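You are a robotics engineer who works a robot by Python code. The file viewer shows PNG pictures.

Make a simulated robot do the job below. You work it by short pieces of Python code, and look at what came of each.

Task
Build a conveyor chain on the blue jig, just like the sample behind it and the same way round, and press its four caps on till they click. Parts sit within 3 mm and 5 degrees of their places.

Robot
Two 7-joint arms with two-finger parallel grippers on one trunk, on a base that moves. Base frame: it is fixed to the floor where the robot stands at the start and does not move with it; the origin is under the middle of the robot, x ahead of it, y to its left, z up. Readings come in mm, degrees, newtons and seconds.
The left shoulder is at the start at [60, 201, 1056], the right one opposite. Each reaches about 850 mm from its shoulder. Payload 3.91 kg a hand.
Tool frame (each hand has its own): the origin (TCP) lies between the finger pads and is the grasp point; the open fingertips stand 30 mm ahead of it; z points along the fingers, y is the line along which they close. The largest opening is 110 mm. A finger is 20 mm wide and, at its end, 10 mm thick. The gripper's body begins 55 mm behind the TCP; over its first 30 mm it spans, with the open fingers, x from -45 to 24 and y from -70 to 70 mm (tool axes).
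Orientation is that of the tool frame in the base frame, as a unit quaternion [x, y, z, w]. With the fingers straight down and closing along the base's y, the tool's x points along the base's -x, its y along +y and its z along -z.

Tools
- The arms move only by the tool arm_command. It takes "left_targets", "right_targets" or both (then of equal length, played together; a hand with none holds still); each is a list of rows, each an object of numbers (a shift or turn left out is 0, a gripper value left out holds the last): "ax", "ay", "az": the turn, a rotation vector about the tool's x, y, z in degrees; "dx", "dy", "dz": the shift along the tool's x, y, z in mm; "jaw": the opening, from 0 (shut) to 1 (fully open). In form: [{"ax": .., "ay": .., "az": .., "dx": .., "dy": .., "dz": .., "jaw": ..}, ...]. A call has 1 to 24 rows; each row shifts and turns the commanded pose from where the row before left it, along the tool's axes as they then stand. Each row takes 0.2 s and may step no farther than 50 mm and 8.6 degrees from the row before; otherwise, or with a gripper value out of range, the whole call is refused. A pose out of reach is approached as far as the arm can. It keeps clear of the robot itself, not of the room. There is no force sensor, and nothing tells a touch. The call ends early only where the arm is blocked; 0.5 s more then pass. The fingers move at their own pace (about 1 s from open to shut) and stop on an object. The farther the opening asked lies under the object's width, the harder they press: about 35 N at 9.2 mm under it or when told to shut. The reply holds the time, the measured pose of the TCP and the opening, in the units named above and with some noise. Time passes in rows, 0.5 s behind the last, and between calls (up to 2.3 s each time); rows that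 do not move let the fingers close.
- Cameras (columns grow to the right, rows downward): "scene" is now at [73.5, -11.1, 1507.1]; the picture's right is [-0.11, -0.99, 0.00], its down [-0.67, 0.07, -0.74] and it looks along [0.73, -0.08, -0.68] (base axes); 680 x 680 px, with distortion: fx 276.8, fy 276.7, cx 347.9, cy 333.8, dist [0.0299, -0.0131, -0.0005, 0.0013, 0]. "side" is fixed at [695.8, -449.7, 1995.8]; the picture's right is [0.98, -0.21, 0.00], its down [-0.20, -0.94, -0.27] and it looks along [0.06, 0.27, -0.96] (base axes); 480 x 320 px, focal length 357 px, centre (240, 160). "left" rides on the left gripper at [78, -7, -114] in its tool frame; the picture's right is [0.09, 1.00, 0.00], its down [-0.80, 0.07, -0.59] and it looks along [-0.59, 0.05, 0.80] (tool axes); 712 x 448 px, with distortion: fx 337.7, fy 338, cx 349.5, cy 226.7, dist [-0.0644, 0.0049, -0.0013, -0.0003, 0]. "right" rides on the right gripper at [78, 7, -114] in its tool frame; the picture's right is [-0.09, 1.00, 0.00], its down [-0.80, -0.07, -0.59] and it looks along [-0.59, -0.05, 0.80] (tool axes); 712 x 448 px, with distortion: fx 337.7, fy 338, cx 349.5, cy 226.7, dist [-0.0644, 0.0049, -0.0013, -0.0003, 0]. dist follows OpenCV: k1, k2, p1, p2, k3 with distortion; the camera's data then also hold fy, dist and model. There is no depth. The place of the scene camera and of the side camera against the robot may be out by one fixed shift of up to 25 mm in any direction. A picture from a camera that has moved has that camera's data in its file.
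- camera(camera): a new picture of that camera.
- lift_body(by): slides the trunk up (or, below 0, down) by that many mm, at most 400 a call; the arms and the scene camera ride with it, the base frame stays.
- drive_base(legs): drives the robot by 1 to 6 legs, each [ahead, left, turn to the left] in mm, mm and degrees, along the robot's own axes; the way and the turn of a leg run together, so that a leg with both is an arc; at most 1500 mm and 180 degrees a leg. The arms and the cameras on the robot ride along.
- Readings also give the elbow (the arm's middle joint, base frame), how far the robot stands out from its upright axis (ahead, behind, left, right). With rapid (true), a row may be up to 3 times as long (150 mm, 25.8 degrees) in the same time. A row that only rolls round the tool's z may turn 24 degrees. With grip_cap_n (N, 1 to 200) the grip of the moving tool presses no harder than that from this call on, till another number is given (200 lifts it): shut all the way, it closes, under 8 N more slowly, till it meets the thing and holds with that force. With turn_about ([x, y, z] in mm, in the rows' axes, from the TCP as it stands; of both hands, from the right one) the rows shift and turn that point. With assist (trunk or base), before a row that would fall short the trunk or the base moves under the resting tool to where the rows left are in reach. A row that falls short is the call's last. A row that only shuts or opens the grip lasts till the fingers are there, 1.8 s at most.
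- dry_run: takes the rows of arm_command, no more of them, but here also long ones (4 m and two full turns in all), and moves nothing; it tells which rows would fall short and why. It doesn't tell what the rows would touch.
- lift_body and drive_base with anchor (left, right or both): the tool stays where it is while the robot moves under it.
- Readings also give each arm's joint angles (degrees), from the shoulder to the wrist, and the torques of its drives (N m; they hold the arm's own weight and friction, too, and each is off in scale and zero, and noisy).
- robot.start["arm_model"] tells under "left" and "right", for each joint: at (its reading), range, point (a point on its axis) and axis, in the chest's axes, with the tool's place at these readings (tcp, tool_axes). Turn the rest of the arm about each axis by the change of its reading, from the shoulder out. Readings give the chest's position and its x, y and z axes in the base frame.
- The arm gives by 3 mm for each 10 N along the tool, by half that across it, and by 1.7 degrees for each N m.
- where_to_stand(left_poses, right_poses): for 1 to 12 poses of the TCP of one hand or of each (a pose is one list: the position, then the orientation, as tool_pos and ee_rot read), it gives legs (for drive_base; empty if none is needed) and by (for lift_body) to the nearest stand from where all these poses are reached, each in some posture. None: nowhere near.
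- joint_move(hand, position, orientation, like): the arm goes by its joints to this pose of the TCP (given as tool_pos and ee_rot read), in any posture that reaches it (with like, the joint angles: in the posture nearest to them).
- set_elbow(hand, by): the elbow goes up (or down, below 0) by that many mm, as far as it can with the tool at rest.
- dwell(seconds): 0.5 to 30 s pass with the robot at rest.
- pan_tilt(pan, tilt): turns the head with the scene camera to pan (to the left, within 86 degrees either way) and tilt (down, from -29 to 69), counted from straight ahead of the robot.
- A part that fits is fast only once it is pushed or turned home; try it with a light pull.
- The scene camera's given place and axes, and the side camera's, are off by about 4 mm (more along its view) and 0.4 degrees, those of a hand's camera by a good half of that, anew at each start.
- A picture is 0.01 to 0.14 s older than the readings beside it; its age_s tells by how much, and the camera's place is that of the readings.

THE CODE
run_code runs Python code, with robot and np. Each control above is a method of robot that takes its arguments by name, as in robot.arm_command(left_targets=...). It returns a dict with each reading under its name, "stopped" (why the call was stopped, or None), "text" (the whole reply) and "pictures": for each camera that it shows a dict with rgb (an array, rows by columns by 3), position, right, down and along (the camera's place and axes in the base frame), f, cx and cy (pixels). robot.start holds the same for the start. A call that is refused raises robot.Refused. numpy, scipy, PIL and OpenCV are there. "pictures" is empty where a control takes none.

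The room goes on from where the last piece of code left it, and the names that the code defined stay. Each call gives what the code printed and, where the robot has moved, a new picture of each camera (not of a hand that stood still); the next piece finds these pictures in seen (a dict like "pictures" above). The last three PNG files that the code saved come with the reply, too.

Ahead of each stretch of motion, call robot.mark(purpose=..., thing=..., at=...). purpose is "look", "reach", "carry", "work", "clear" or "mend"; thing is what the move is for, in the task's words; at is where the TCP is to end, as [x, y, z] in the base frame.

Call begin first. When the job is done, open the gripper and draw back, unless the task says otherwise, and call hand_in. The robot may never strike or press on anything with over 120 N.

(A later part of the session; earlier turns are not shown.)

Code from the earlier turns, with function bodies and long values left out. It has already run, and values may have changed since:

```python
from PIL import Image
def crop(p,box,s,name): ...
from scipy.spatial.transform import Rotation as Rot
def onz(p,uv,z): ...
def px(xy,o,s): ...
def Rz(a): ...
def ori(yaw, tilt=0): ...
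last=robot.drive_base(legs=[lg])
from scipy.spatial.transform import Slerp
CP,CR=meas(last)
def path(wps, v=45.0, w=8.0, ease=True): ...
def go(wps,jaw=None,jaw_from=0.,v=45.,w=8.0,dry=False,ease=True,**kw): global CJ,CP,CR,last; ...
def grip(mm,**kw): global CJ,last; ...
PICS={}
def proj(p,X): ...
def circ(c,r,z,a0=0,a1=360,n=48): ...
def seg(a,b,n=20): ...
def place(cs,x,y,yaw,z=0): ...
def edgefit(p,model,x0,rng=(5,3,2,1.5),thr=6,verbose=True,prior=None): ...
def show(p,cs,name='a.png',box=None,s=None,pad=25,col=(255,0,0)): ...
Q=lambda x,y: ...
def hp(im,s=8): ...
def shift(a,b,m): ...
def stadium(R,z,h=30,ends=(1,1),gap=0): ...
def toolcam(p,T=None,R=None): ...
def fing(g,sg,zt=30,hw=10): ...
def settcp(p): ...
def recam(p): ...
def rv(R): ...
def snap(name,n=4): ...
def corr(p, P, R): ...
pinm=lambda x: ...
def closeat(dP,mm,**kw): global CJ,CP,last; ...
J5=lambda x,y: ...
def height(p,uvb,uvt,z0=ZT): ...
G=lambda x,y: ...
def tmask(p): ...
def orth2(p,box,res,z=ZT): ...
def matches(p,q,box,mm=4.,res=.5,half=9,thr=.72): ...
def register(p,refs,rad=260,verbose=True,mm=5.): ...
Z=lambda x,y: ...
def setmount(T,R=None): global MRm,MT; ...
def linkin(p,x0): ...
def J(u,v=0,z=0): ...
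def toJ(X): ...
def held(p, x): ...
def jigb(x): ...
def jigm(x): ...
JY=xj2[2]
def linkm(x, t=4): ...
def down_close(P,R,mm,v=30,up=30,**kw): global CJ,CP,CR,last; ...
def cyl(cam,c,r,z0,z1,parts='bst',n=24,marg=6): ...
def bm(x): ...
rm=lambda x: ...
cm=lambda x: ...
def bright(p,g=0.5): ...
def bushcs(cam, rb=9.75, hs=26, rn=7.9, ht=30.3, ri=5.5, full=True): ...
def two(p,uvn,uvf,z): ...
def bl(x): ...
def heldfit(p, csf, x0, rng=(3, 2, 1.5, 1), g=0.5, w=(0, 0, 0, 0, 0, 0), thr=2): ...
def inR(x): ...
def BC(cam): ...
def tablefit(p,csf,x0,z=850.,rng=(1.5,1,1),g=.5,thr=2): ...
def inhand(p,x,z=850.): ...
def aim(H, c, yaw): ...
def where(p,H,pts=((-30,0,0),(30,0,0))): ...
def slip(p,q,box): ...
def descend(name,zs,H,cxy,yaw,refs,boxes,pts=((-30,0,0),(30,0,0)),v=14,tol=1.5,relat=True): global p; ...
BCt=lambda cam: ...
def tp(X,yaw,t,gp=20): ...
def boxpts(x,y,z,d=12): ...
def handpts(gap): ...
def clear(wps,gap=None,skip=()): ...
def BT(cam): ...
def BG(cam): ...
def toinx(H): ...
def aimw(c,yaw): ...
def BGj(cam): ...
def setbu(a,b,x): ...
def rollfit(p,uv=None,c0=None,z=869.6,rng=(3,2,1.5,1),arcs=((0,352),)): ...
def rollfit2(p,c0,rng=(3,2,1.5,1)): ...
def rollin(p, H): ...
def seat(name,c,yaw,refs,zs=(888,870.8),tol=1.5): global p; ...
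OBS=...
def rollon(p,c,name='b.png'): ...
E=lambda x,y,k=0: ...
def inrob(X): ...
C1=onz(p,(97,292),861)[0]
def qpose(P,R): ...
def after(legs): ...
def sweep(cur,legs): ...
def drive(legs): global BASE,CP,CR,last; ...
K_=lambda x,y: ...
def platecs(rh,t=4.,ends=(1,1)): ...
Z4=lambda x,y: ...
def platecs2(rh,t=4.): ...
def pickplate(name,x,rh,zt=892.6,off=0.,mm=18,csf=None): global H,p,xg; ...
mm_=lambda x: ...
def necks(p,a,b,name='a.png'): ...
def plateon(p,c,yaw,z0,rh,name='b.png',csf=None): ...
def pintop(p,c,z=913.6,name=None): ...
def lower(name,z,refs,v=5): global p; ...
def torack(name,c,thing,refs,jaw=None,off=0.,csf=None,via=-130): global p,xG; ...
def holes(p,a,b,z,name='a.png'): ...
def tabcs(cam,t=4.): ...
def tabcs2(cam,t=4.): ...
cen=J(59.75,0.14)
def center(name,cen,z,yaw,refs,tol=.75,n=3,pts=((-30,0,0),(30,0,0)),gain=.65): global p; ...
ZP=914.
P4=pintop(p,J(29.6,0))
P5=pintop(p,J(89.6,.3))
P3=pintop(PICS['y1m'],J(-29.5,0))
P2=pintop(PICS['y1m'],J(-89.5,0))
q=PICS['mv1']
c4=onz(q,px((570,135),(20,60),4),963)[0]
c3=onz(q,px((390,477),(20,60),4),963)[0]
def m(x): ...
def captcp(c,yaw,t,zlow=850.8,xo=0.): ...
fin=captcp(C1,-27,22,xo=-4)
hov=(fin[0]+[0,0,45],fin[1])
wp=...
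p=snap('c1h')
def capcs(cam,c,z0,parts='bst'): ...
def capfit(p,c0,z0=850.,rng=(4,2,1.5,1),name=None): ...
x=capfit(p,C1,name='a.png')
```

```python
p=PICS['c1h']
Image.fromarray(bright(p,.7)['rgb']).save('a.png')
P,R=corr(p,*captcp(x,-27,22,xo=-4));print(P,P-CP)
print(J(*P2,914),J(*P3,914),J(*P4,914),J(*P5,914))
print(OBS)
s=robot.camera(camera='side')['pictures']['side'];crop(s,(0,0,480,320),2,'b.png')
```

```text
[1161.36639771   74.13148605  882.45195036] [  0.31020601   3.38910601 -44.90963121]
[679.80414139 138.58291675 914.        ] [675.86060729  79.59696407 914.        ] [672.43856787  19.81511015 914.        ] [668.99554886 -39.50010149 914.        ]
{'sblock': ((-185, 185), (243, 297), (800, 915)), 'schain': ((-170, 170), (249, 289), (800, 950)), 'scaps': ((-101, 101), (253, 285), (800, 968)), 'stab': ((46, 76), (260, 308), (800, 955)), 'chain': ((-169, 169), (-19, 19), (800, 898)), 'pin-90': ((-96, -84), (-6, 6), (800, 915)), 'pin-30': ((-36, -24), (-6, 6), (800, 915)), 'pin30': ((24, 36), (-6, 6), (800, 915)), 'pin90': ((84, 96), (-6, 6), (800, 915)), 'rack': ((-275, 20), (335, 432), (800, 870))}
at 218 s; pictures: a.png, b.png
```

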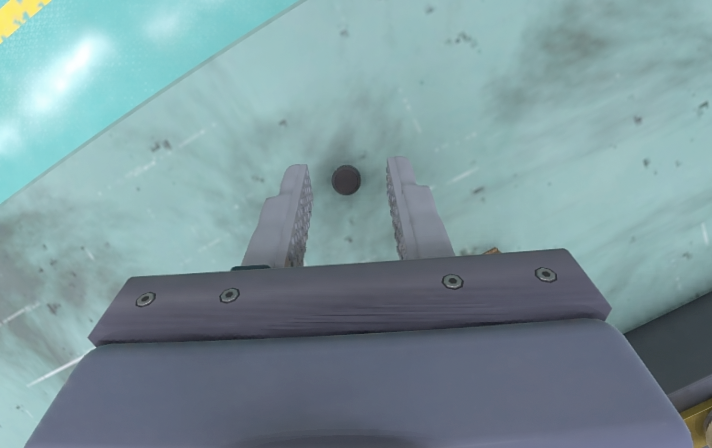

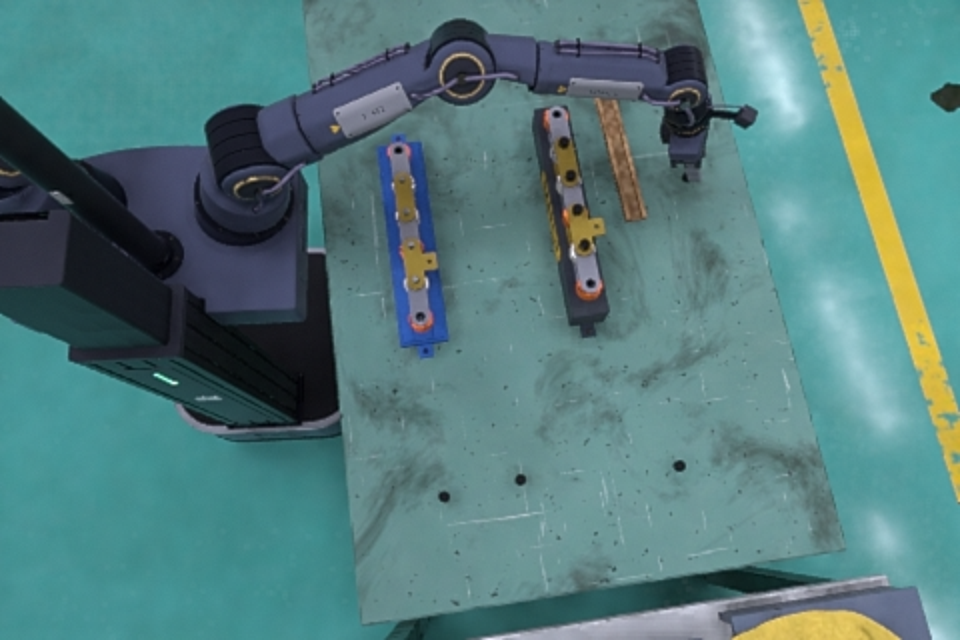

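```python
P,R=corr(p,*captcp(x,-27,22,xo=-4))
robot.mark(purpose='reach',thing='first cap',at=[float(a) for a in P])
down_close(P,R,6,up=20)
p=snap('c1g');register(p,[PICS['c1h']])
x1=capfit(p,x,name='a.png');print(x1,last['right_finger_gap'])
H=inhand(p,[x1[0],x1[1],-27]);print(H[0])
```

```text
t 219.7 tcp [1161.7   71.9  881.9] err [ 0.3 -2.2 -0.6] [ 0.23  0.39 -0.34] gap 16.5 q [74.9, 57.3, -40.7, 29.7, 29.3, 57.8, -163.7] chest z 1055.3 
c1g cam-tcp [1162.78   71.22  882.18] -cmd [ 1.41 -2.91 -0.27] [ 0.14  0.43 -0.28]
reg n 53 med 0.22 px tcp [1161.85   70.94  881.32] -cmd [ 0.49 -3.19 -1.14] [ 0.1   0.41 -0.34]
fit [1168.78   67.33] n 36/48 med|e| 0.27 px
[1168.78291254   67.33047726] 16.5
[-4.31867014  0.11797064 31.98516717]
at 220 s; pictures: scene, right, side, a.png
```

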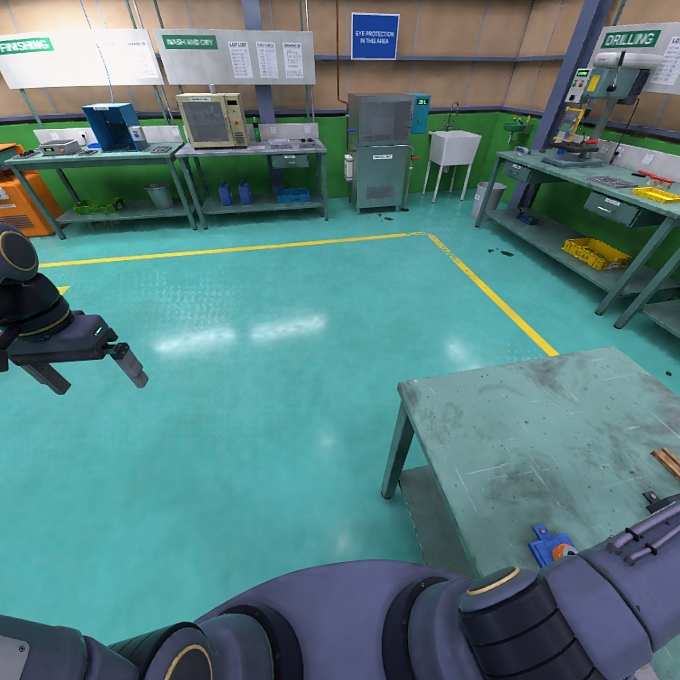

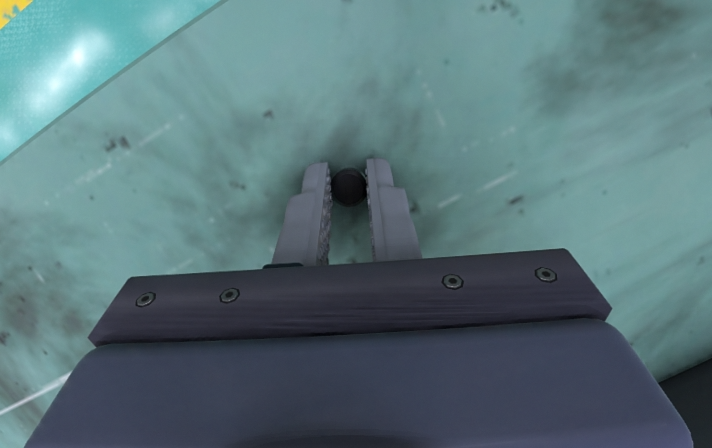

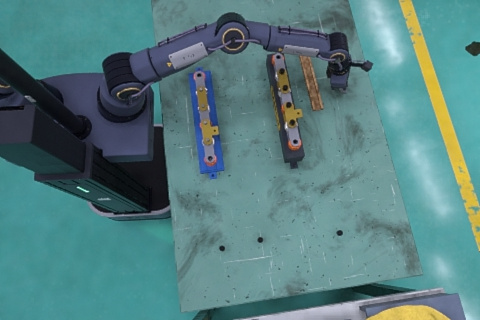

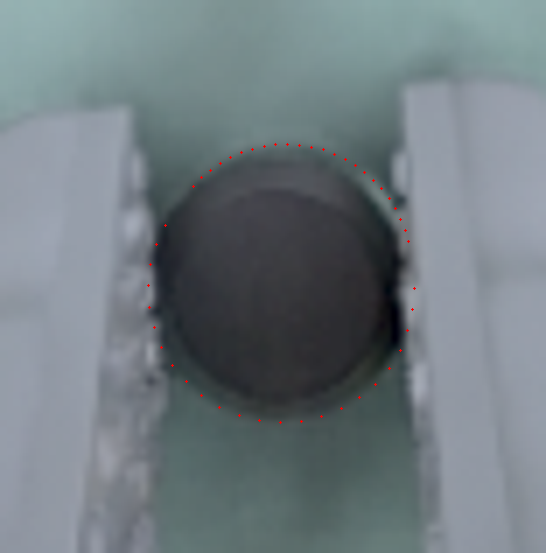

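```python
O=((0,0,0),)
def plan_c1(yaw):
    Pt,Rt=aim(H,J(*P2,922),yaw);Pt=Pt+[-2,1.3,0]
    c0=np.r_[x1,850.]
    w1=(CP+[0,0,55],CR)
    w2=aim(H,J(-55,360,992),-27+.3*(yaw+27))
    w3=aim(H,J(-80,170,992),-27+.75*(yaw+27))
    w4=aim(H,J(P2[0],12,950),yaw)
    return [w1,w2,w3,w4,(Pt,Rt)]
print(toJ(np.r_[x1,850]))
for yaw in (JY,):
    wps=plan_c1(yaw);clear(wps,gap=17);go(wps,dry=True)
    print([toJ(P+R@H[0]).round() .tolist() for P,R in path(wps)[0]])
```

```text
[-47.80117523 492.68744063 850.        ]
{'fing-schain': 42, 'fing-scaps': 24, 'fing-chain': 24, 'fing-pin-90': 7, 'fing-pin-30': 44, 'fing-rack': 35, 'fing-table': 7}
15 rows every row is in reach
[[-51.0, 492.0, 875.0], [-51.0, 490.0, 918.0], [-51.0, 462.0, 951.0], [-52.0, 424.0, 974.0], [-54.0, 383.0, 989.0], [-57.0, 339.0, 992.0], [-62.0, 295.0, 992.0], [-69.0, 252.0, 992.0], [-76.0, 208.0, 992.0], [-81.0, 164.0, 992.0], [-83.0, 120.0, 988.0], [-86.0, 77.0, 979.0], [-88.0, 36.0, 964.0], [-90.0, 4.0, 936.0], [-90.0, -2.0, 922.0]]
at 220 s; pictures: scene, side
```

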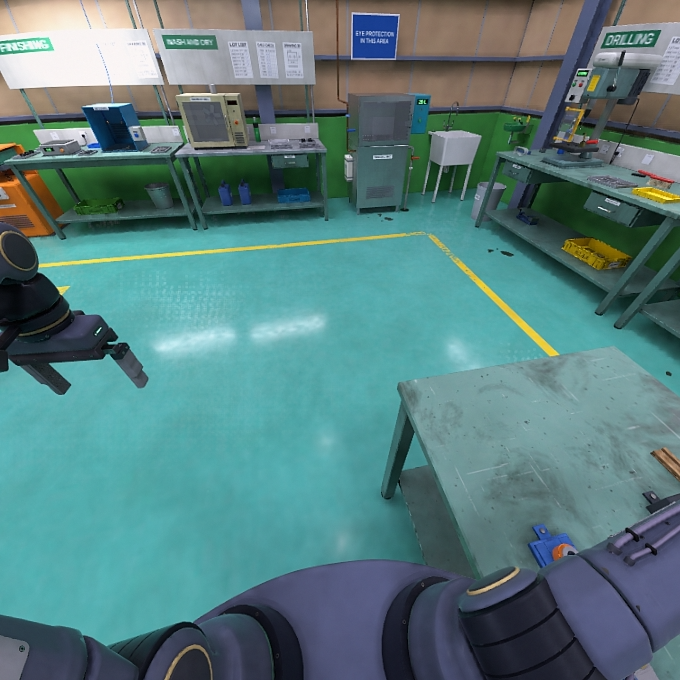

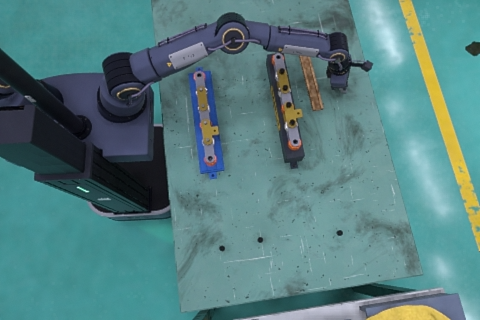

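```python
wps=plan_c1(JY);wps[-1]=(wps[-1][0]-[0,0,2],wps[-1][1])
robot.mark(purpose='carry',thing='first cap onto its pin',at=[float(a) for a in aim(H,J(*P2,904),JY)[0]])
go(wps)
RL=[PICS[k] for k in ('g1j','y1j','w1j','mv2','p1j')]
p=snap('c1j');register(p,RL);print(where(p,H,O),P2,last['right_finger_gap'],slip(p,PICS['c1g'],(335,170,365,205)))
show(bright(p,.7),[circ(J(*P3,0)[:2],3.85,913.6,0,352,36),circ(J(*P2,0)[:2],3.85,913.6,0,352,36)]+capcs(p['position'],p['TP']+p['TR']@H[0],(p['TP']+p['TR']@H[0])[2],'bt'),'a.png',pad=50)
```

```text
t 223.3 tcp [679.4 147.  955.3] err [ 1.1 -0.7  4. ] [ 0.1   0.43 -0.37] gap 16.5 q [-36.7, 37.4, -118.7, 135.8, 11.3, 45.4, -90.3] chest z 1056.6 
c1j cam-tcp [679.32 146.37 955.02] -cmd [ 0.98 -1.31  3.7 ] [ 0.05  0.42 -0.34]
reg n 236 med 0.11 px tcp [680.1  146.57 953.48] -cmd [ 1.75 -1.11  2.16] [ 0.07  0.46 -0.41]
[[-89.47  -0.28 922.16]] [-89.2696025    0.28768605] 16.5 (array([4.07, 0.45], dtype=float32), 0.81)
at 223 s; pictures: scene, right, side, a.png
```

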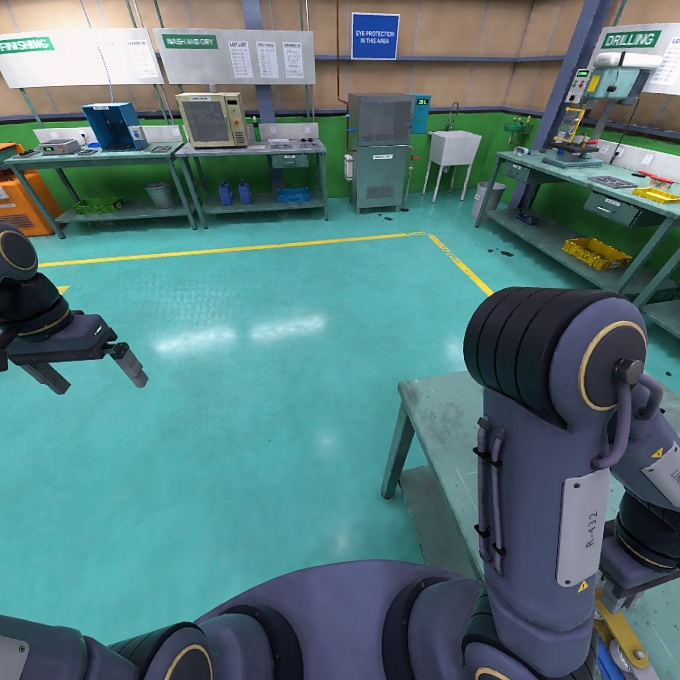

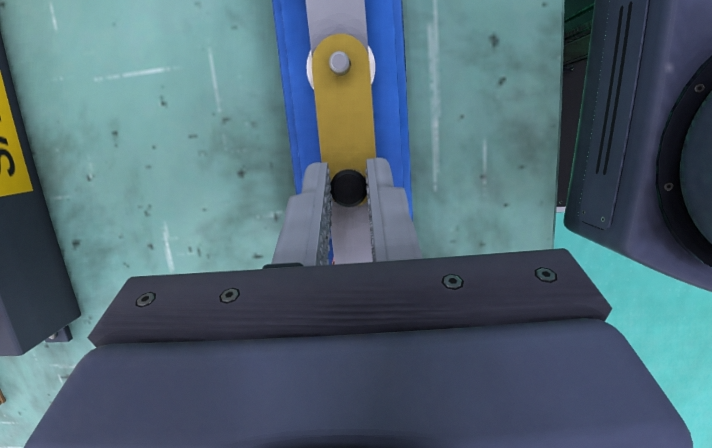

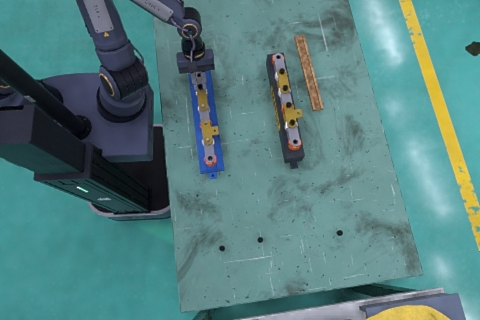

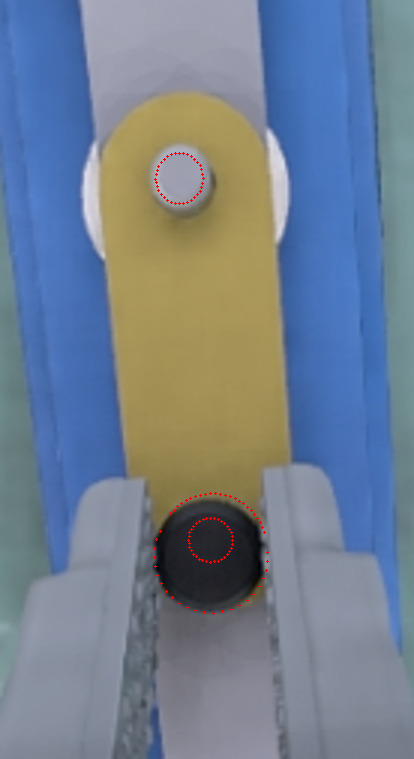

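```python
p=snap('c1j2',6);register(p,RL);print(where(p,H,O),P2)
Xc=p['TP']+p['TR']@H[0]
xf=capfit(p,Xc[:2],z0=Xc[2]);print(toJ(np.r_[xf,Xc[2]]))
print(pintop(p,J(*P3,0)))
a=bright(p,.45)['rgb'][160:215,322:377];b=bright(PICS['c1g'],.45)['rgb'][160:215,322:377]
Image.fromarray(np.hstack([a,b])).resize((110*9,55*9),Image.BICUBIC).save('a.png')
show(bright(p,.45),capcs(p['position'],Xc,Xc[2],'bt')+[circ(Xc[:2],7.2,Xc[2]+12.2,0,352,36)],'b.png',pad=10,s=12)
```

```text
c1j2 cam-tcp [679.32 146.37 955.02] -cmd [ 0.98 -1.31  3.7 ] [ 0.05  0.42 -0.34]
reg n 236 med 0.10 px tcp [680.12 146.56 953.49] -cmd [ 1.78 -1.12  2.17] [ 0.08  0.47 -0.41]
[[-89.47  -0.26 922.17]] [-89.2696025    0.28768605]
fit [679.99 139.5 ] n 31/48 med|e| 0.16 px
[-90.20065076   0.42111321 922.16844701]
[-30.9856764    0.06688143]
at 223 s; pictures: a.png, b.png
```

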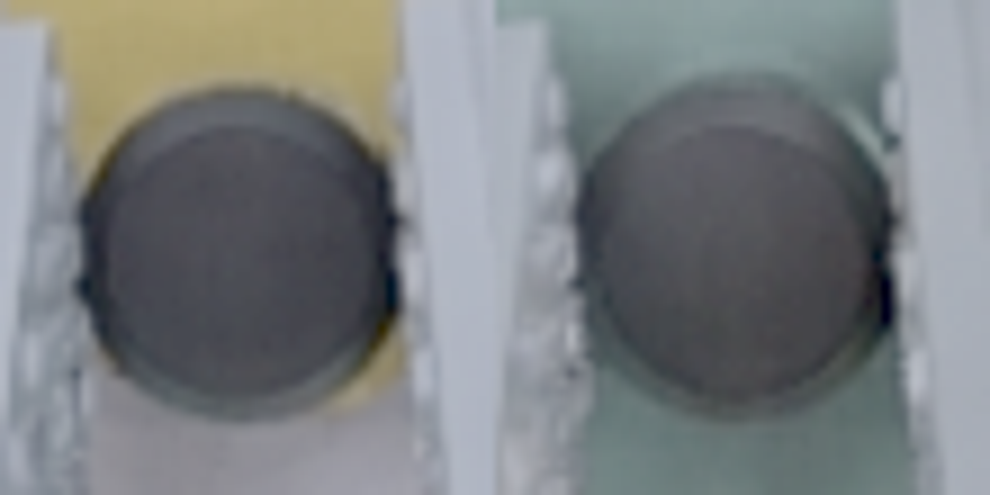

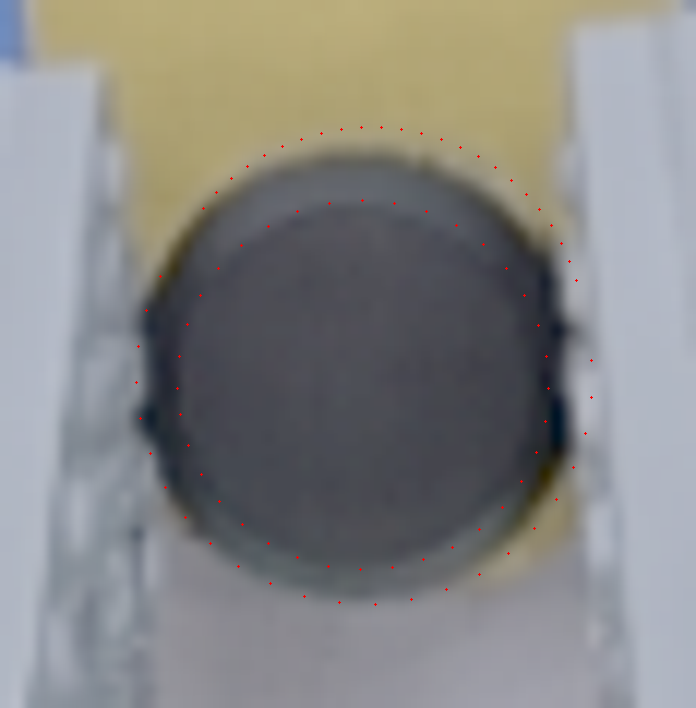

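```python
print(toJ(p['position']))
print(pintop(p,J(*P3,0),name='a.png'))
print(list(PICS.keys()))
for k in PICS:
    q=PICS[k]
    if 'ms' not in q: continue
    cj=toJ(q['position'])
    if abs(cj[1])<60 and -200<cj[0]<150: print(k,cj.round(0))
```

```text
[ -66.66461188   -6.82942966 1090.71571256]
[-30.9856764    0.06688143]
['r1', 'p1h', 'p1d', 'p1g', 'p1j', 'p1k', 'p1k2', 'p1l', 'p1m', 'p2h', 'p2g', 'p2j', 'p2k', 'p2m', 'b1h', 'b1g', 'b1j', 'b1k', 'b1d0', 'b1d1', 'b1e', 'b1m', 'b2h', 'b2g', 'b2j', 'b2d0', 'b2d1', 'b2m', 'b3h', 'b3g', 'b3j', 'b3d0', 'b3e0', 'b3e1', 'b3m', 'o3h', 'o3g', 'o3j', 'o3d0', 'o3d1', 'o3m', 'w2h', 'w2g', 'w2j', 'w2d0', 'w2d1', 'w2m', 'w3h', 'w3g', 'w3j', 'w3d0', 'w3d1', 'w3m', 'w1h', 'w1g', 'w1j', 'w1d0', 'w1d1', 'w1m', 'o2h', 'o2g', 'o2j', 'o2d0', 'o2d1', 'o2m', 'mv1', 'mv2', 'o1h', 'o1g', 'o1j', 'o1k', 'o1d0', 'o1d1', 'o1m', 'g1h', 'g1g', 'g1j', 'g1k', 'g1l', 'g1m', 'g2h', 'g2g', 'g2j', 'g2k', 'g2k2', 'g2c0', 'g2c1', 'g2l', 'g2m', 'g3h', 'g3g', 'g3j', 'g3k', 'g3l', 'g3m', 'y1h', 'y1g', 'y1j', 'y1k', 'y1c0', 'y1c1', 'y1c2', 'y1l', 'y1n', 'y1m', 'y2h', 'y2g', 'y2j', 'y2k', 'y2l', 'y2n', 'y2m', 'c1h', 'c1g', 'c1j', 'c1j2']
p1j [  20.   -5. 1061.]
p1k [  17.   -8. 1013.]
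p1k2 [  17.   -8. 1013.]
p1l [  17.   -8. 1013.]
p1m [  16.   -8. 1013.]
p2j [ 139.   -8. 1056.]
p2k [ 140.   -9. 1013.]
p2m [ 140.   -8. 1013.]
b1j [ -40.   -8. 1079.]
b1k [ -43.   -8. 1065.]
b1d0 [ -43.   -7. 1051.]
b1d1 [ -43.   -8. 1026.]
b1e [ -44.   -7. 1015.]
b1m [ -44.   -7. 1015.]
b2j [  79.   -6. 1069.]
b2d0 [  78.   -7. 1052.]
b2d1 [  78.   -7. 1014.]
b2m [  78.   -7. 1015.]
b3j [  75.   -7. 1104.]
b3d0 [  76.   -8. 1093.]
b3e0 [  75.   -7. 1071.]
b3e1 [  74.   -7. 1044.]
b3m [  74.   -7. 1044.]
o3j [ 125.   -7. 1076.]
o3d0 [ 125.   -8. 1058.]
o3d1 [ 126.   -8. 1042.]
o3m [ 125.   -8. 1043.]
w3j [  49.   -8. 1056.]
w3d0 [  50.   -7. 1040.]
w3d1 [  50.   -7. 1022.]
w3m [  50.   -7. 1023.]
w1j [ -12.   -8. 1055.]
w1d0 [ -12.   -8. 1040.]
w1d1 [ -11.   -8. 1023.]
w1m [ -12.   -8. 1021.]
o2j [   2.   -8. 1075.]
o2d0 [   1.   -7. 1058.]
o2d1 [   2.   -8. 1043.]
o2m [   1.   -8. 1042.]
o1j [-177.   -5. 1076.]
o1k [-177.   -8. 1071.]
o1d0 [-177.   -8. 1058.]
o1d1 [-177.   -8. 1043.]
o1m [-177.   -9. 1043.]
g1j [ -40.   -5. 1068.]
g1k [ -39.   -7. 1046.]
g1l [ -39.   -7. 1042.]
g1m [ -39.   -7. 1040.]
g2j [  79.  -10. 1071.]
g2k [  79.   -7. 1045.]
g2k2 [  79.   -8. 1046.]
g2c0 [  80.   -8. 1046.]
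g2c1 [  79.   -9. 1046.]
g2l [  79.   -9. 1042.]
g2m [  79.   -9. 1041.]
g3j [  40.    9. 1069.]
g3k [  41.    8. 1047.]
g3l [  41.    8. 1042.]
g3m [  40.    8. 1041.]
y1j [  21.   -5. 1075.]
y1k [  19.   -8. 1063.]
y1c0 [  21.   -7. 1063.]
y1c1 [  20.   -7. 1064.]
y1c2 [  19.   -8. 1064.]
y1l [  20.   -8. 1057.]
y1n [  20.   -8. 1047.]
y1m [  20.   -8. 1045.]
y2j [ 139.    2. 1074.]
y2k [ 139.    5. 1064.]
y2l [ 138.    4. 1057.]
y2n [ 139.    5. 1047.]
y2m [ 139.    5. 1047.]
c1j [ -67.   -7. 1091.]
c1j2 [ -67.   -7. 1091.]
at 223 s; pictures: a.png
```

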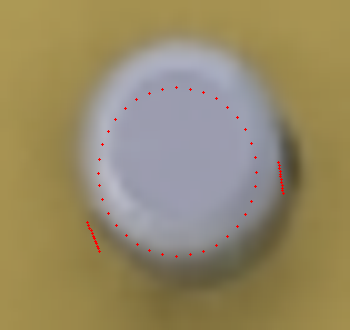

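```python
P2=np.array([-89.5,0.2]);P3=np.array([-29.8,-.1]);P4=np.array([29.7,.1]);P5=np.array([89.4,.3])
def st(name,refs,n=4):
    global p
    p0=p;p=snap(name,n);register(p,[p0]+refs,verbose=False)
    print('held',where(p,H,O).tolist(),'cmd',toJ(CP+CR@H[0]).round(2),'tcp-cmd',(p['TP']-CP).round(2),'tq',last['right_joint torques'],'gap',last['right_finger_gap'])
print(last['right_joint torques'])
go([(CP+[0.2,0,906-922.17],CR)],v=6)
st('c1k',RL)
a=bright(p,.45)['rgb'][140:235,302:397];b=bright(PICS['c1j2'],.45)['rgb'][140:235,302:397]
Image.fromarray(np.hstack([a,b])).resize((190*5,95*5),Image.BICUBIC).save('a.png')
```

```text
[-1.17, -3.69, -1.28, -4.34, -0.37, -0.14, 0.03]
t 224.5 tcp [677.9 147.  937.5] err [-0.6 -0.7  2.4] [ 0.01  0.36 -0.36] gap 16.5 q [-32.8, 35.9, -113.3, 136.9, 11.6, 41.1, -88.8] chest z 1056.7 
c1k cam-tcp [679.03 145.95 938.38] -cmd [ 0.48 -1.72  3.24] [ 0.17  0.42 -0.37]
held [[-89.3, 0.36, 905.81]] cmd [-90.46  -1.59 903.83] tcp-cmd [ 2.13 -1.32  1.99] tq [-1.36, -3.88, -1.38, -3.17, -0.26, -0.2, -0.03] gap 16.5
at 224 s; pictures: scene, right, side, a.png
```

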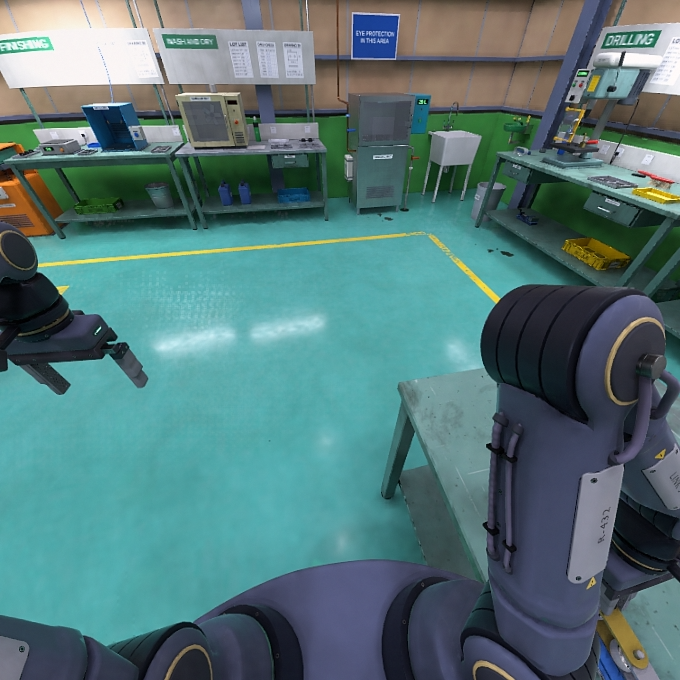

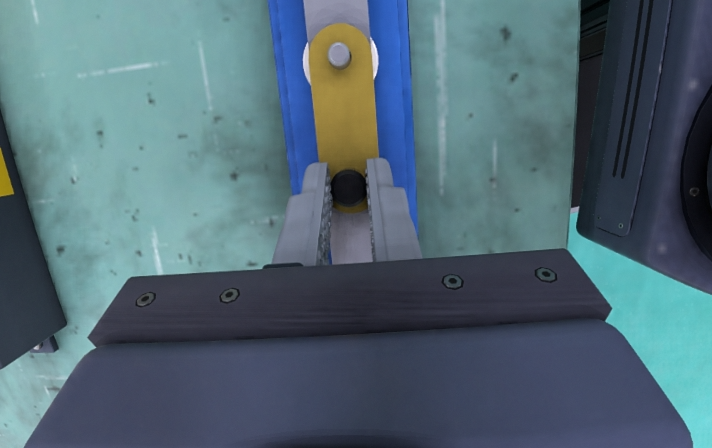

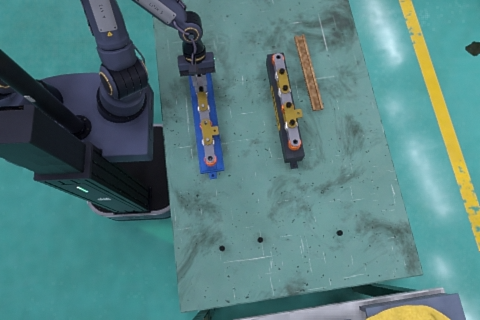

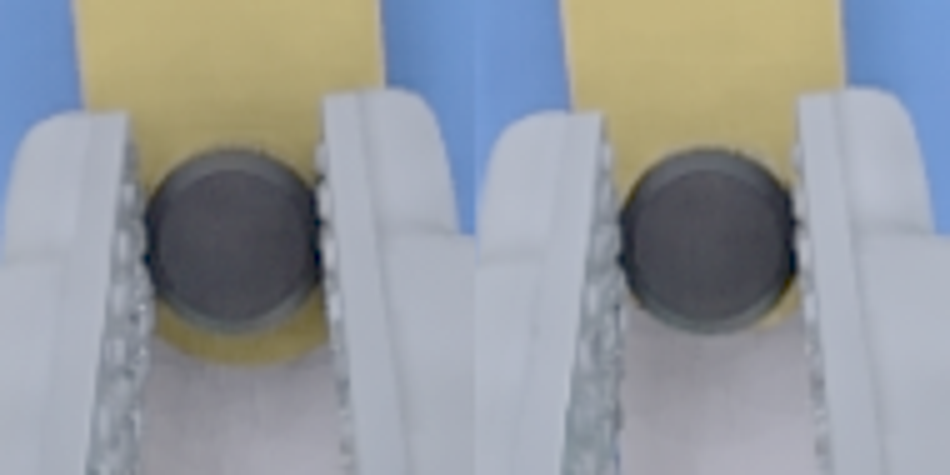

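```python
robot.mark(purpose='work',thing='press the first cap till it clicks',at=[float(a) for a in aim(H,J(*P2,903.8),JY)[0]])
CP0=CP.copy()
go([(CP+[0,0,-10],CR)],v=3.5)
st('c1l',RL)
def side2(p,q,name='a.png',box=(302,140,397,235),s=5,g=.45):
    a=bright(p,g)['rgb'][box[1]:box[3],box[0]:box[2]];b=bright(q,g)['rgb'][box[1]:box[3],box[0]:box[2]]
    im=np.hstack([a,b]);Image.fromarray(im).resize((im.shape[1]*s,im.shape[0]*s),Image.BICUBIC).save(name)
side2(p,PICS['c1k'])
```

```text
t 225.4 tcp [678.8 147.5 935.6] err [ 0.3 -0.2 10.5] [-0.4   0.31 -0.26] gap 16.5 q [-31.5, 35.9, -111.5, 136.7, 11.5, 40.6, -88.0] chest z 1055.3 
c1l cam-tcp [678.34 146.95 936.21] -cmd [-0.2  -0.73 11.06] [-0.38  0.33 -0.38]
held [[-89.56, 0.08, 903.98]] cmd [-90.46  -1.59 893.83] tcp-cmd [ 1.87 -0.77 10.08] tq [-1.96, -6.42, 0.78, -0.67, 1.25, -0.67, 0.06] gap 16.5
at 225 s; pictures: scene, side, a.png
```

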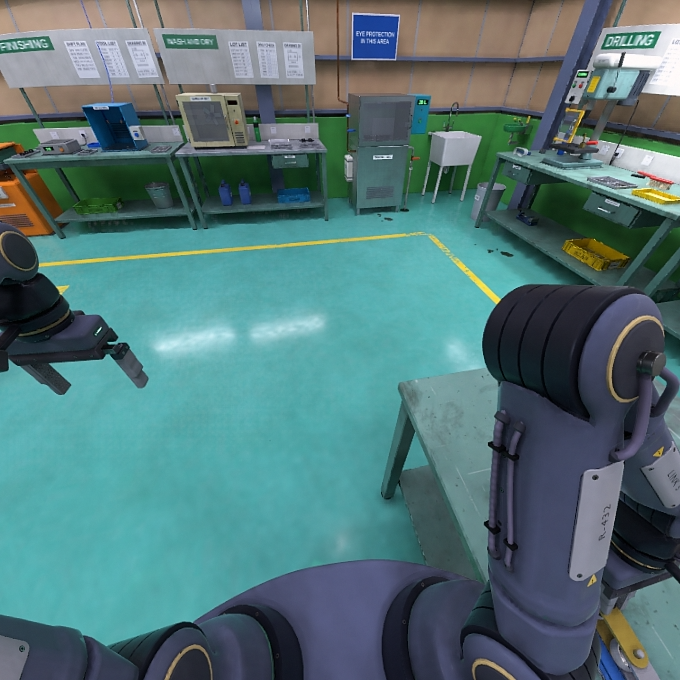

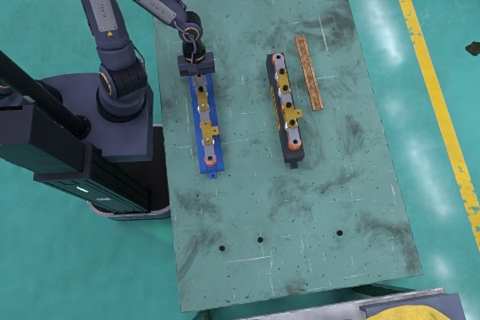

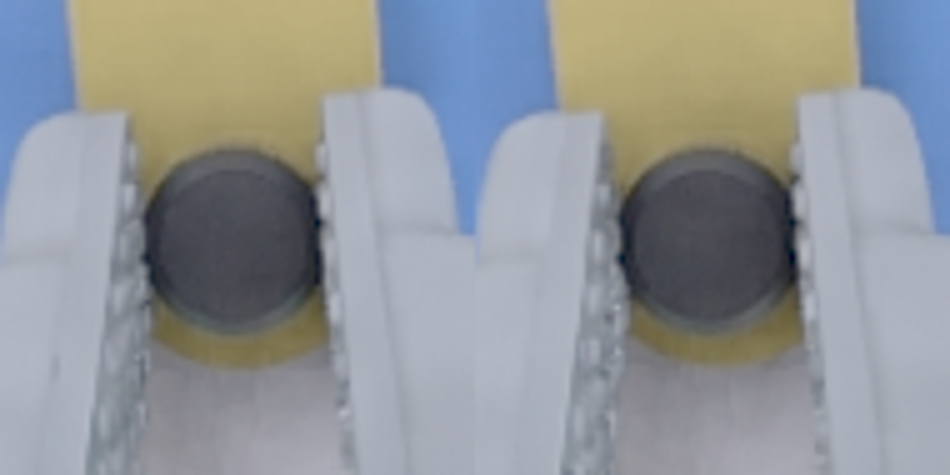

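```python
go([(CP+[0,0,-5],CR)],v=3.5)
st('c1l2',RL)
side2(p,PICS['c1l'])
```

```text
t 226.3 tcp [678.8 147.6 935.4] err [ 0.3 -0.1 15.3] [-0.64  0.2  -0.41] gap 16.5 q [-31.1, 36.0, -110.9, 136.6, 11.3, 40.5, -87.6] chest z 1055.0 
c1l2 cam-tcp [678.91 147.73 935.3 ] -cmd [ 0.36  0.06 15.15] [-0.65  0.21 -0.34]
held [[-89.53, 0.12, 903.83]] cmd [-90.46  -1.59 888.83] tcp-cmd [ 1.85 -0.69 14.91] tq [-1.66, -9.72, 2.43, 0.92, 2.3, -1.57, 0.06] gap 16.5
at 226 s; pictures: scene, side, a.png
```

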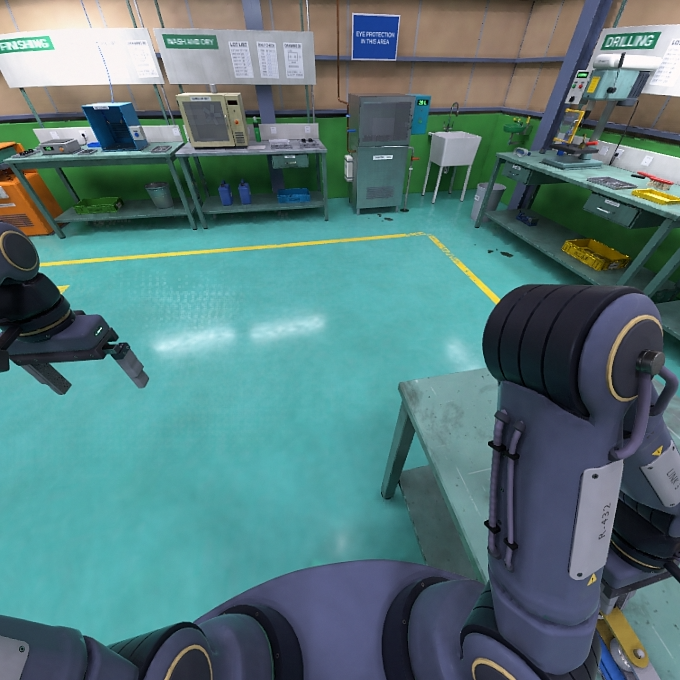

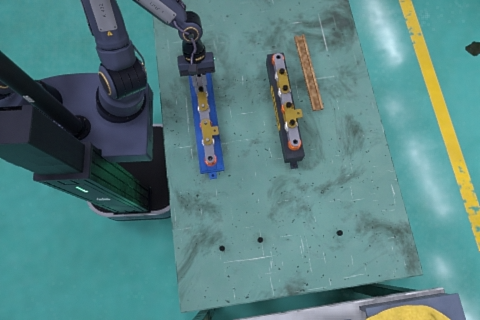

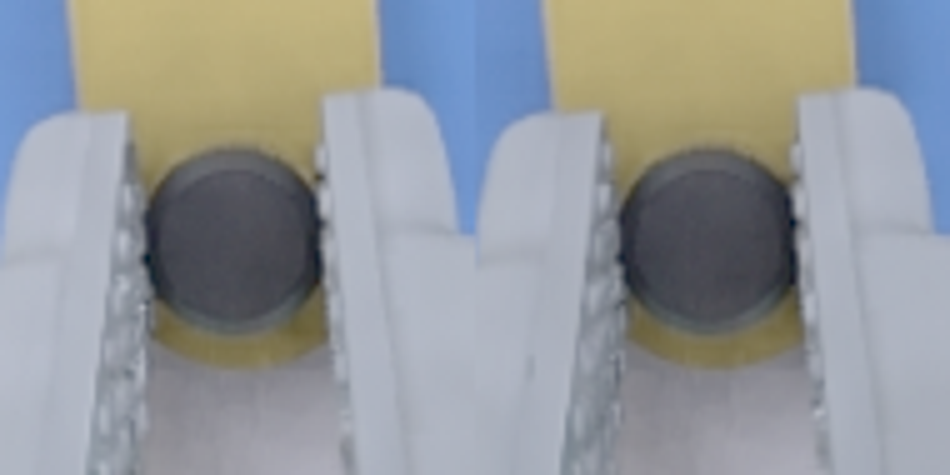

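```python
robot.mark(purpose='work',thing='light pull on the first cap',at=[float(a) for a in aim(H,J(*P2,906.9),JY)[0]])
go([(CP+[0,0,16.1],CR)],v=6)
st('c1n',RL)
side2(p,PICS['c1l2'],box=(290,15,410,240),s=4)
```

```text
t 227.5 tcp [679.4 147.7 939. ] err [0.9 0.  2.8] [ 0.01  0.36 -0.36] gap 16.5 q [-33.2, 35.8, -113.6, 136.8, 11.2, 41.4, -88.4] chest z 1054.9 
c1n cam-tcp [679.85 147.53 939.34] -cmd [ 1.3  -0.15  3.1 ] [ 0.04  0.22 -0.45]
held [[-89.56, 0.71, 906.87]] cmd [-90.46  -1.59 904.93] tcp-cmd [ 2.49 -1.05  1.93] tq [-1.35, -2.65, -1.54, -4.65, -0.32, -0.58, 0.04] gap 16.5
at 228 s; pictures: scene, right, side, a.png
```

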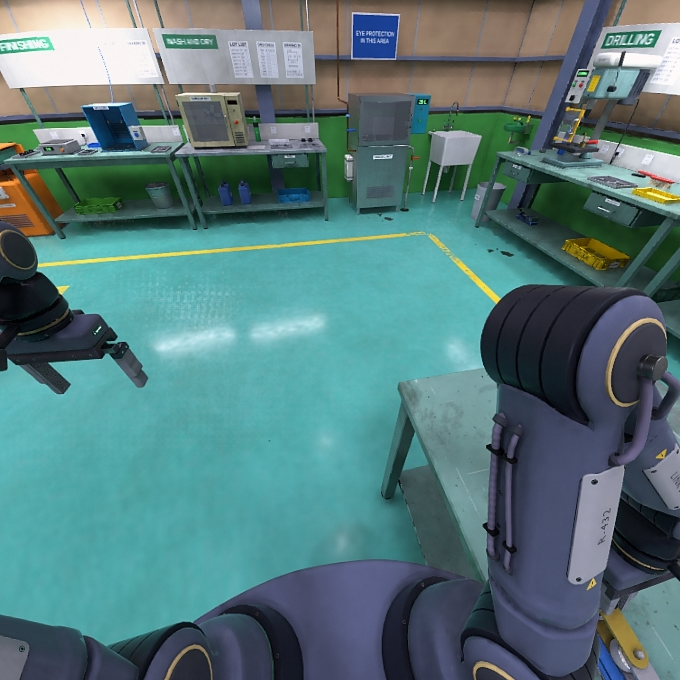

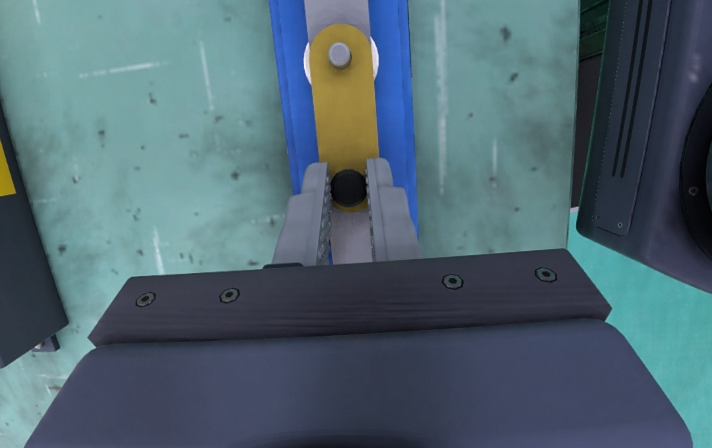

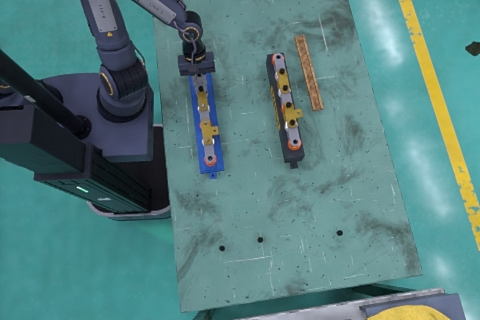

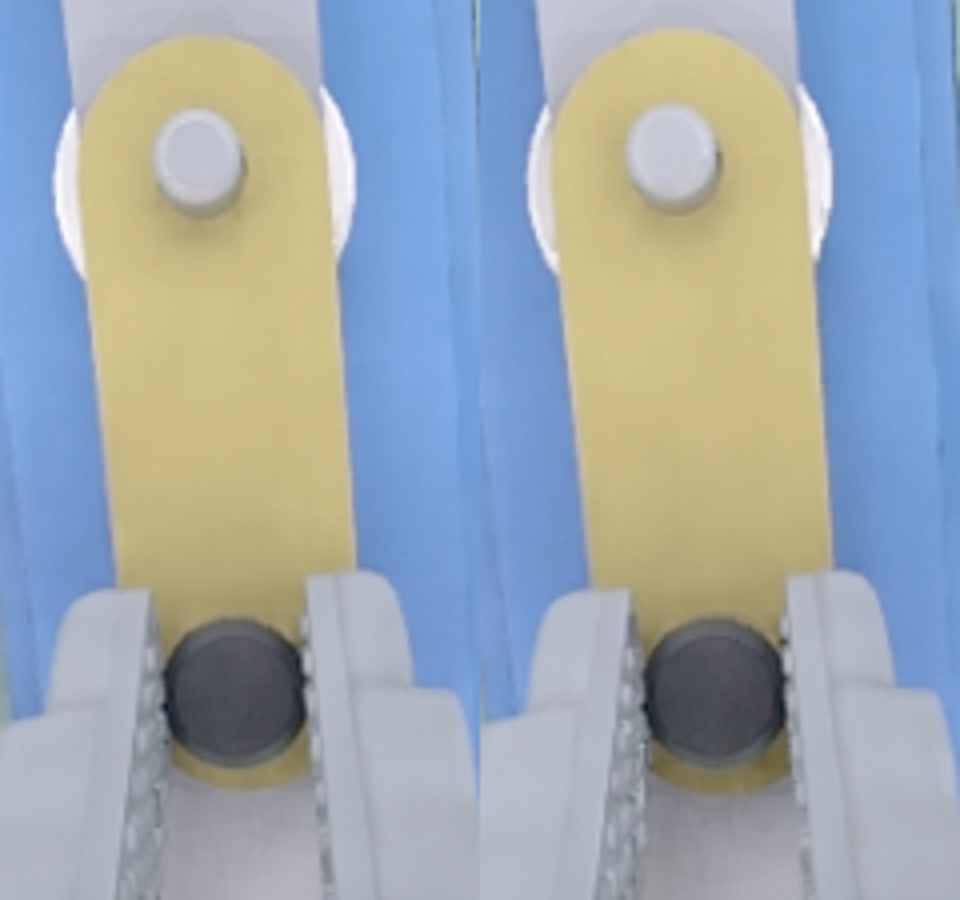

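```python
def plateedges(p,u0=-72,u1=-42,z=903.3,hw=14.):
    # fit both long edges of the yellow plate: centre v, slope, half width (at assumed z)
    us=np.linspace(u0,u1,30)
    m=lambda x:[np.array([J(u,x[0]+x[1]*(u-us.mean())/30+s*(x[2]+x[3]*(u-us.mean())/30),z) for u in us]) for s in(-1,1)]
    return edgefit(p,m,np.array([0,0,hw,0.]),rng=(3,1.5,1),thr=3,verbose=False)
for k in ('c1j2','c1k','c1l','c1l2','c1n'):
    print(k,plateedges(PICS[k]).round(3),toJ(PICS[k]['position']).round(1))
```

```text
c1j2 [-0.256 -0.23  15.05  -0.06 ] [ -66.7   -6.8 1090.7]
c1k [-0.261 -0.135 15.054 -0.023] [ -66.5   -6.4 1074.4]
c1l [-0.18  -0.119 15.048  0.014] [ -68.2   -6.8 1072.7]
c1l2 [-0.134 -0.108 15.047  0.014] [ -68.8   -7.1 1072.6]
c1n [-0.057 -0.143 15.056 -0.063] [ -66.9   -6.2 1075.4]
at 228 s; pictures: none, as the robot has not moved
```

```python
ZPL=903.85
Pv,Rv=corr(p,J(*P2,ZPL+3.2+30),ori(JY,0))
print(Pv,CP)
go([(CP+[0,0,2],CR),(Pv,Rv)],dry=True)
robot.mark(purpose='mend',thing='first cap: lift it clear and set it on again',at=[float(a) for a in aim(H,J(*P2,904.2),JY)[0]])
C0=CP.copy()
go([(C0+[-.2,0,9],CR)],v=9,ease=False)
go([(C0+[-.3,0,-2.6],CR)],v=6)
st('c1o',RL)
```

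```text
[677.24068429 139.86917599 935.11531845] [678.54556238 147.67593136 936.24599486]
4 rows every row is in reach
t 229.0 tcp [679.8 147.6 946.3] err [ 1.5 -0.1  1.1] [ 0.01  0.2  -0.33] gap 16.5 q [-35.1, 36.4, -116.0, 136.2, 10.9, 43.2, -88.8] chest z 1055.0 
t 230.1 tcp [679.6 147.9 935.9] err [1.4 0.2 2.3] [ 0.01  0.2  -0.33] gap 16.5 q [-32.4, 35.4, -112.6, 136.8, 11.0, 40.7, -87.9] chest z 1056.0 
c1o cam-tcp [679.53 146.35 938.39] -cmd [ 1.28 -1.33  4.74] [-0.07  0.2  -0.5 ]
held [[-89.37, 0.79, 904.83]] cmd [-90.44  -1.89 902.33] tcp-cmd [ 2.83 -1.2   2.49] tq [-1.48, -3.28, -1.07, -3.32, -0.02, -0.6, 0.02] gap 16.5
at 230 s; pictures: scene, side
```

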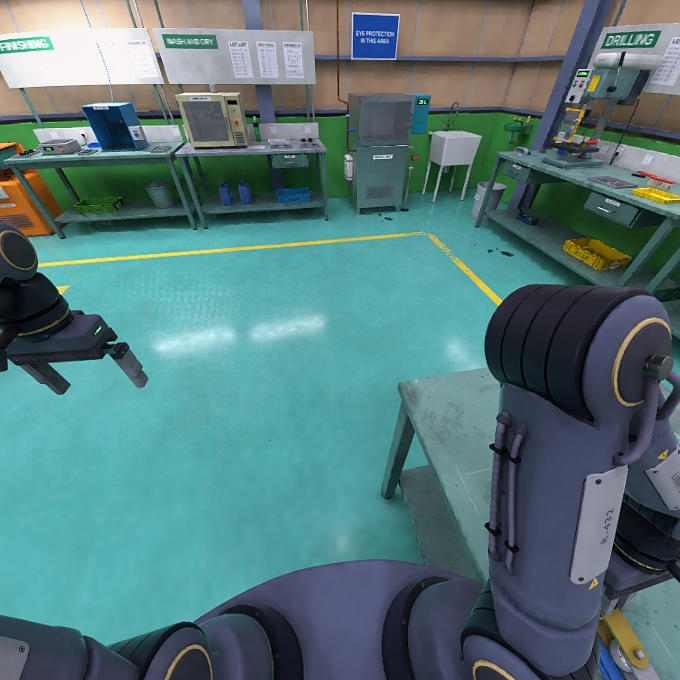

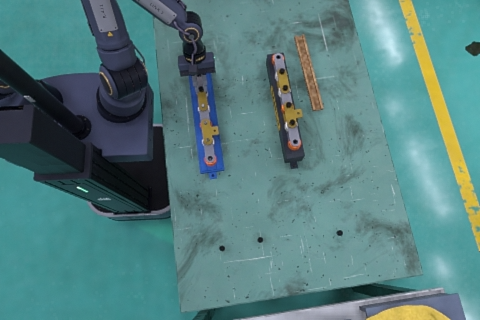

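```python
def capinhand(p,H,r=7.2,h=12.2,show_=None):
    X0=p['TP']+p['TR']@H[0];Rp=p['TR']@H[1]
    a=np.radians(np.arange(0,360,6))
    m=lambda x:[X0+(np.c_[x[0]+x[2]*np.cos(a),x[1]+x[2]*np.sin(a),np.full(len(a),h)])@Rp.T]
    b=bright(p,.45)
    xx=edgefit(b,m,[0,0,r],rng=(1.2,1,1),thr=1.,verbose=False)
    if show_: show(b,m(xx),show_,pad=8,s=12)
    return xx
for k in ('c1g','c1j','c1j2','c1k','c1l','c1l2','c1n','c1o'):
    print(k,capinhand(PICS[k],H).round(3),slip(bright(PICS[k],.45),bright(PICS['c1k'],.45),(337,174,361,202)))
side2(p,PICS['c1k'],box=(322,160,377,215),s=9)
```

```text
c1g [-0.116  0.268  7.059] (array([ 0.87, -0.58], dtype=float32), 0.65)
c1j [-0.054  0.19   7.003] (array([-0.03,  0.25], dtype=float32), 0.94)
c1j2 [-0.063  0.217  7.008] (array([0.23, 0.49], dtype=float32), 0.93)
c1k [-0.07   0.226  7.009] (array([0.04, 0.  ], dtype=float32), 1.0)
c1l [-0.062  0.158  7.077] (array([0., 0.]), 0.0)
c1l2 [-0.025  0.133  7.063] (array([ 4.84, -0.63], dtype=float32), 0.54)
c1n [-0.047  0.183  7.044] (array([2.16, 0.43], dtype=float32), 0.46)
c1o [-0.038  0.139  7.044] (array([0., 0.]), 0.0)
at 230 s; pictures: a.png
```

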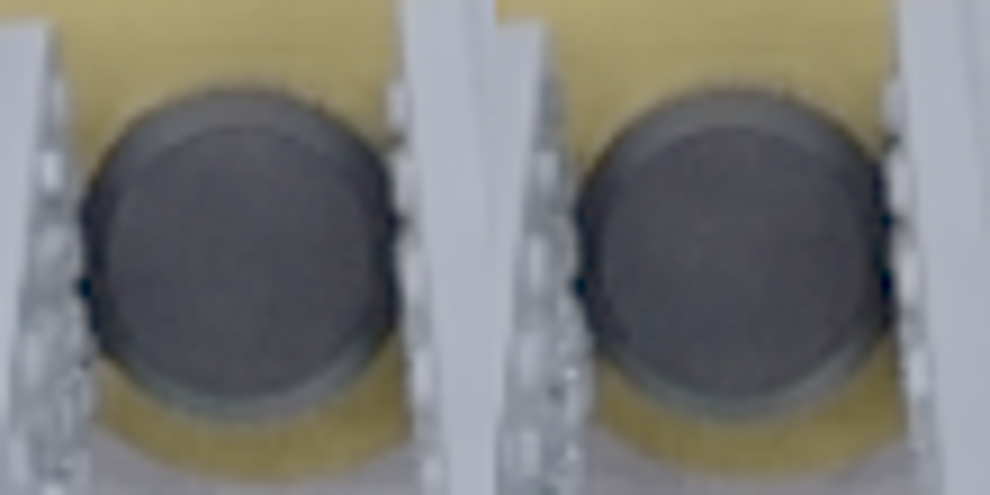

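```python
robot.mark(purpose='mend',thing='first cap: grip it higher, clear of the plate',at=[float(a) for a in J(*P2,ZPL+3.2+30)])
Pv,Rv=corr(p,J(*P2,ZPL+3.4+30),ori(JY,0));Pv[2]+=.5
grip(26)
# turn about the cap, the lowest finger corner rising all the way
Xc=CP+CR@H[0];wps=[]
sl=Slerp([0,1],Rot.from_matrix([CR,Rv]));h1=Rv.T@(Xc-Pv)
for t in(.5,1.):
    R=sl(t).as_matrix();wps.append((Xc-R@((1-t)*H[0]+t*h1)+[0,0,.8*(t<1)],R))
print([round(float(min((P+R@[s,0,30])[2] for s in(-10,10))),1) for P,R in [(CP,CR)]+path(wps,v=10)[0]])
go(wps,v=10)
p0=p;p=snap('c1v',6);register(p,RL+[PICS['g1m'],PICS['y1m']]);print(toJ(p['TP']+p['TR']@[0,0,30]))
show(bright(p,.55),capcs(p['position'],J(*P2,0),ZPL,'bst')+[circ(J(*P2,0)[:2],7.05,ZPL+12.2,0,352,36)],'a.png',pad=25,s=9)
```

```text
t 230.9 tcp [681.2 148.6 936.8] err [3.  0.9 3.2] [-0.    0.34 -0.44] gap 26.0 q [-32.1, 35.4, -112.2, 136.7, 11.0, 40.7, -87.8] chest z 1055.8 
[902.1, 903.0, 904.1, 904.9, 905.2]
t 232.2 tcp [679.7 140.2 936.6] err [2.8 0.2 1.3] [-0.3   0.2  -0.22] gap 25.7 q [-46.4, 21.7, -140.0, 139.0, 23.5, 39.5, -115.0] chest z 1055.2 
c1v cam-tcp [680.31 139.65 937.45] -cmd [ 3.4  -0.37  2.19] [-0.27  0.09 -0.23]
reg n 368 med 0.09 px tcp [680.86 138.92 936.26] -cmd [ 3.96 -1.11  1.  ] [-0.23  0.22 -0.18]
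[-89.57597788   1.36095473 906.25939889]
at 232 s; pictures: scene, right, side, a.png
```

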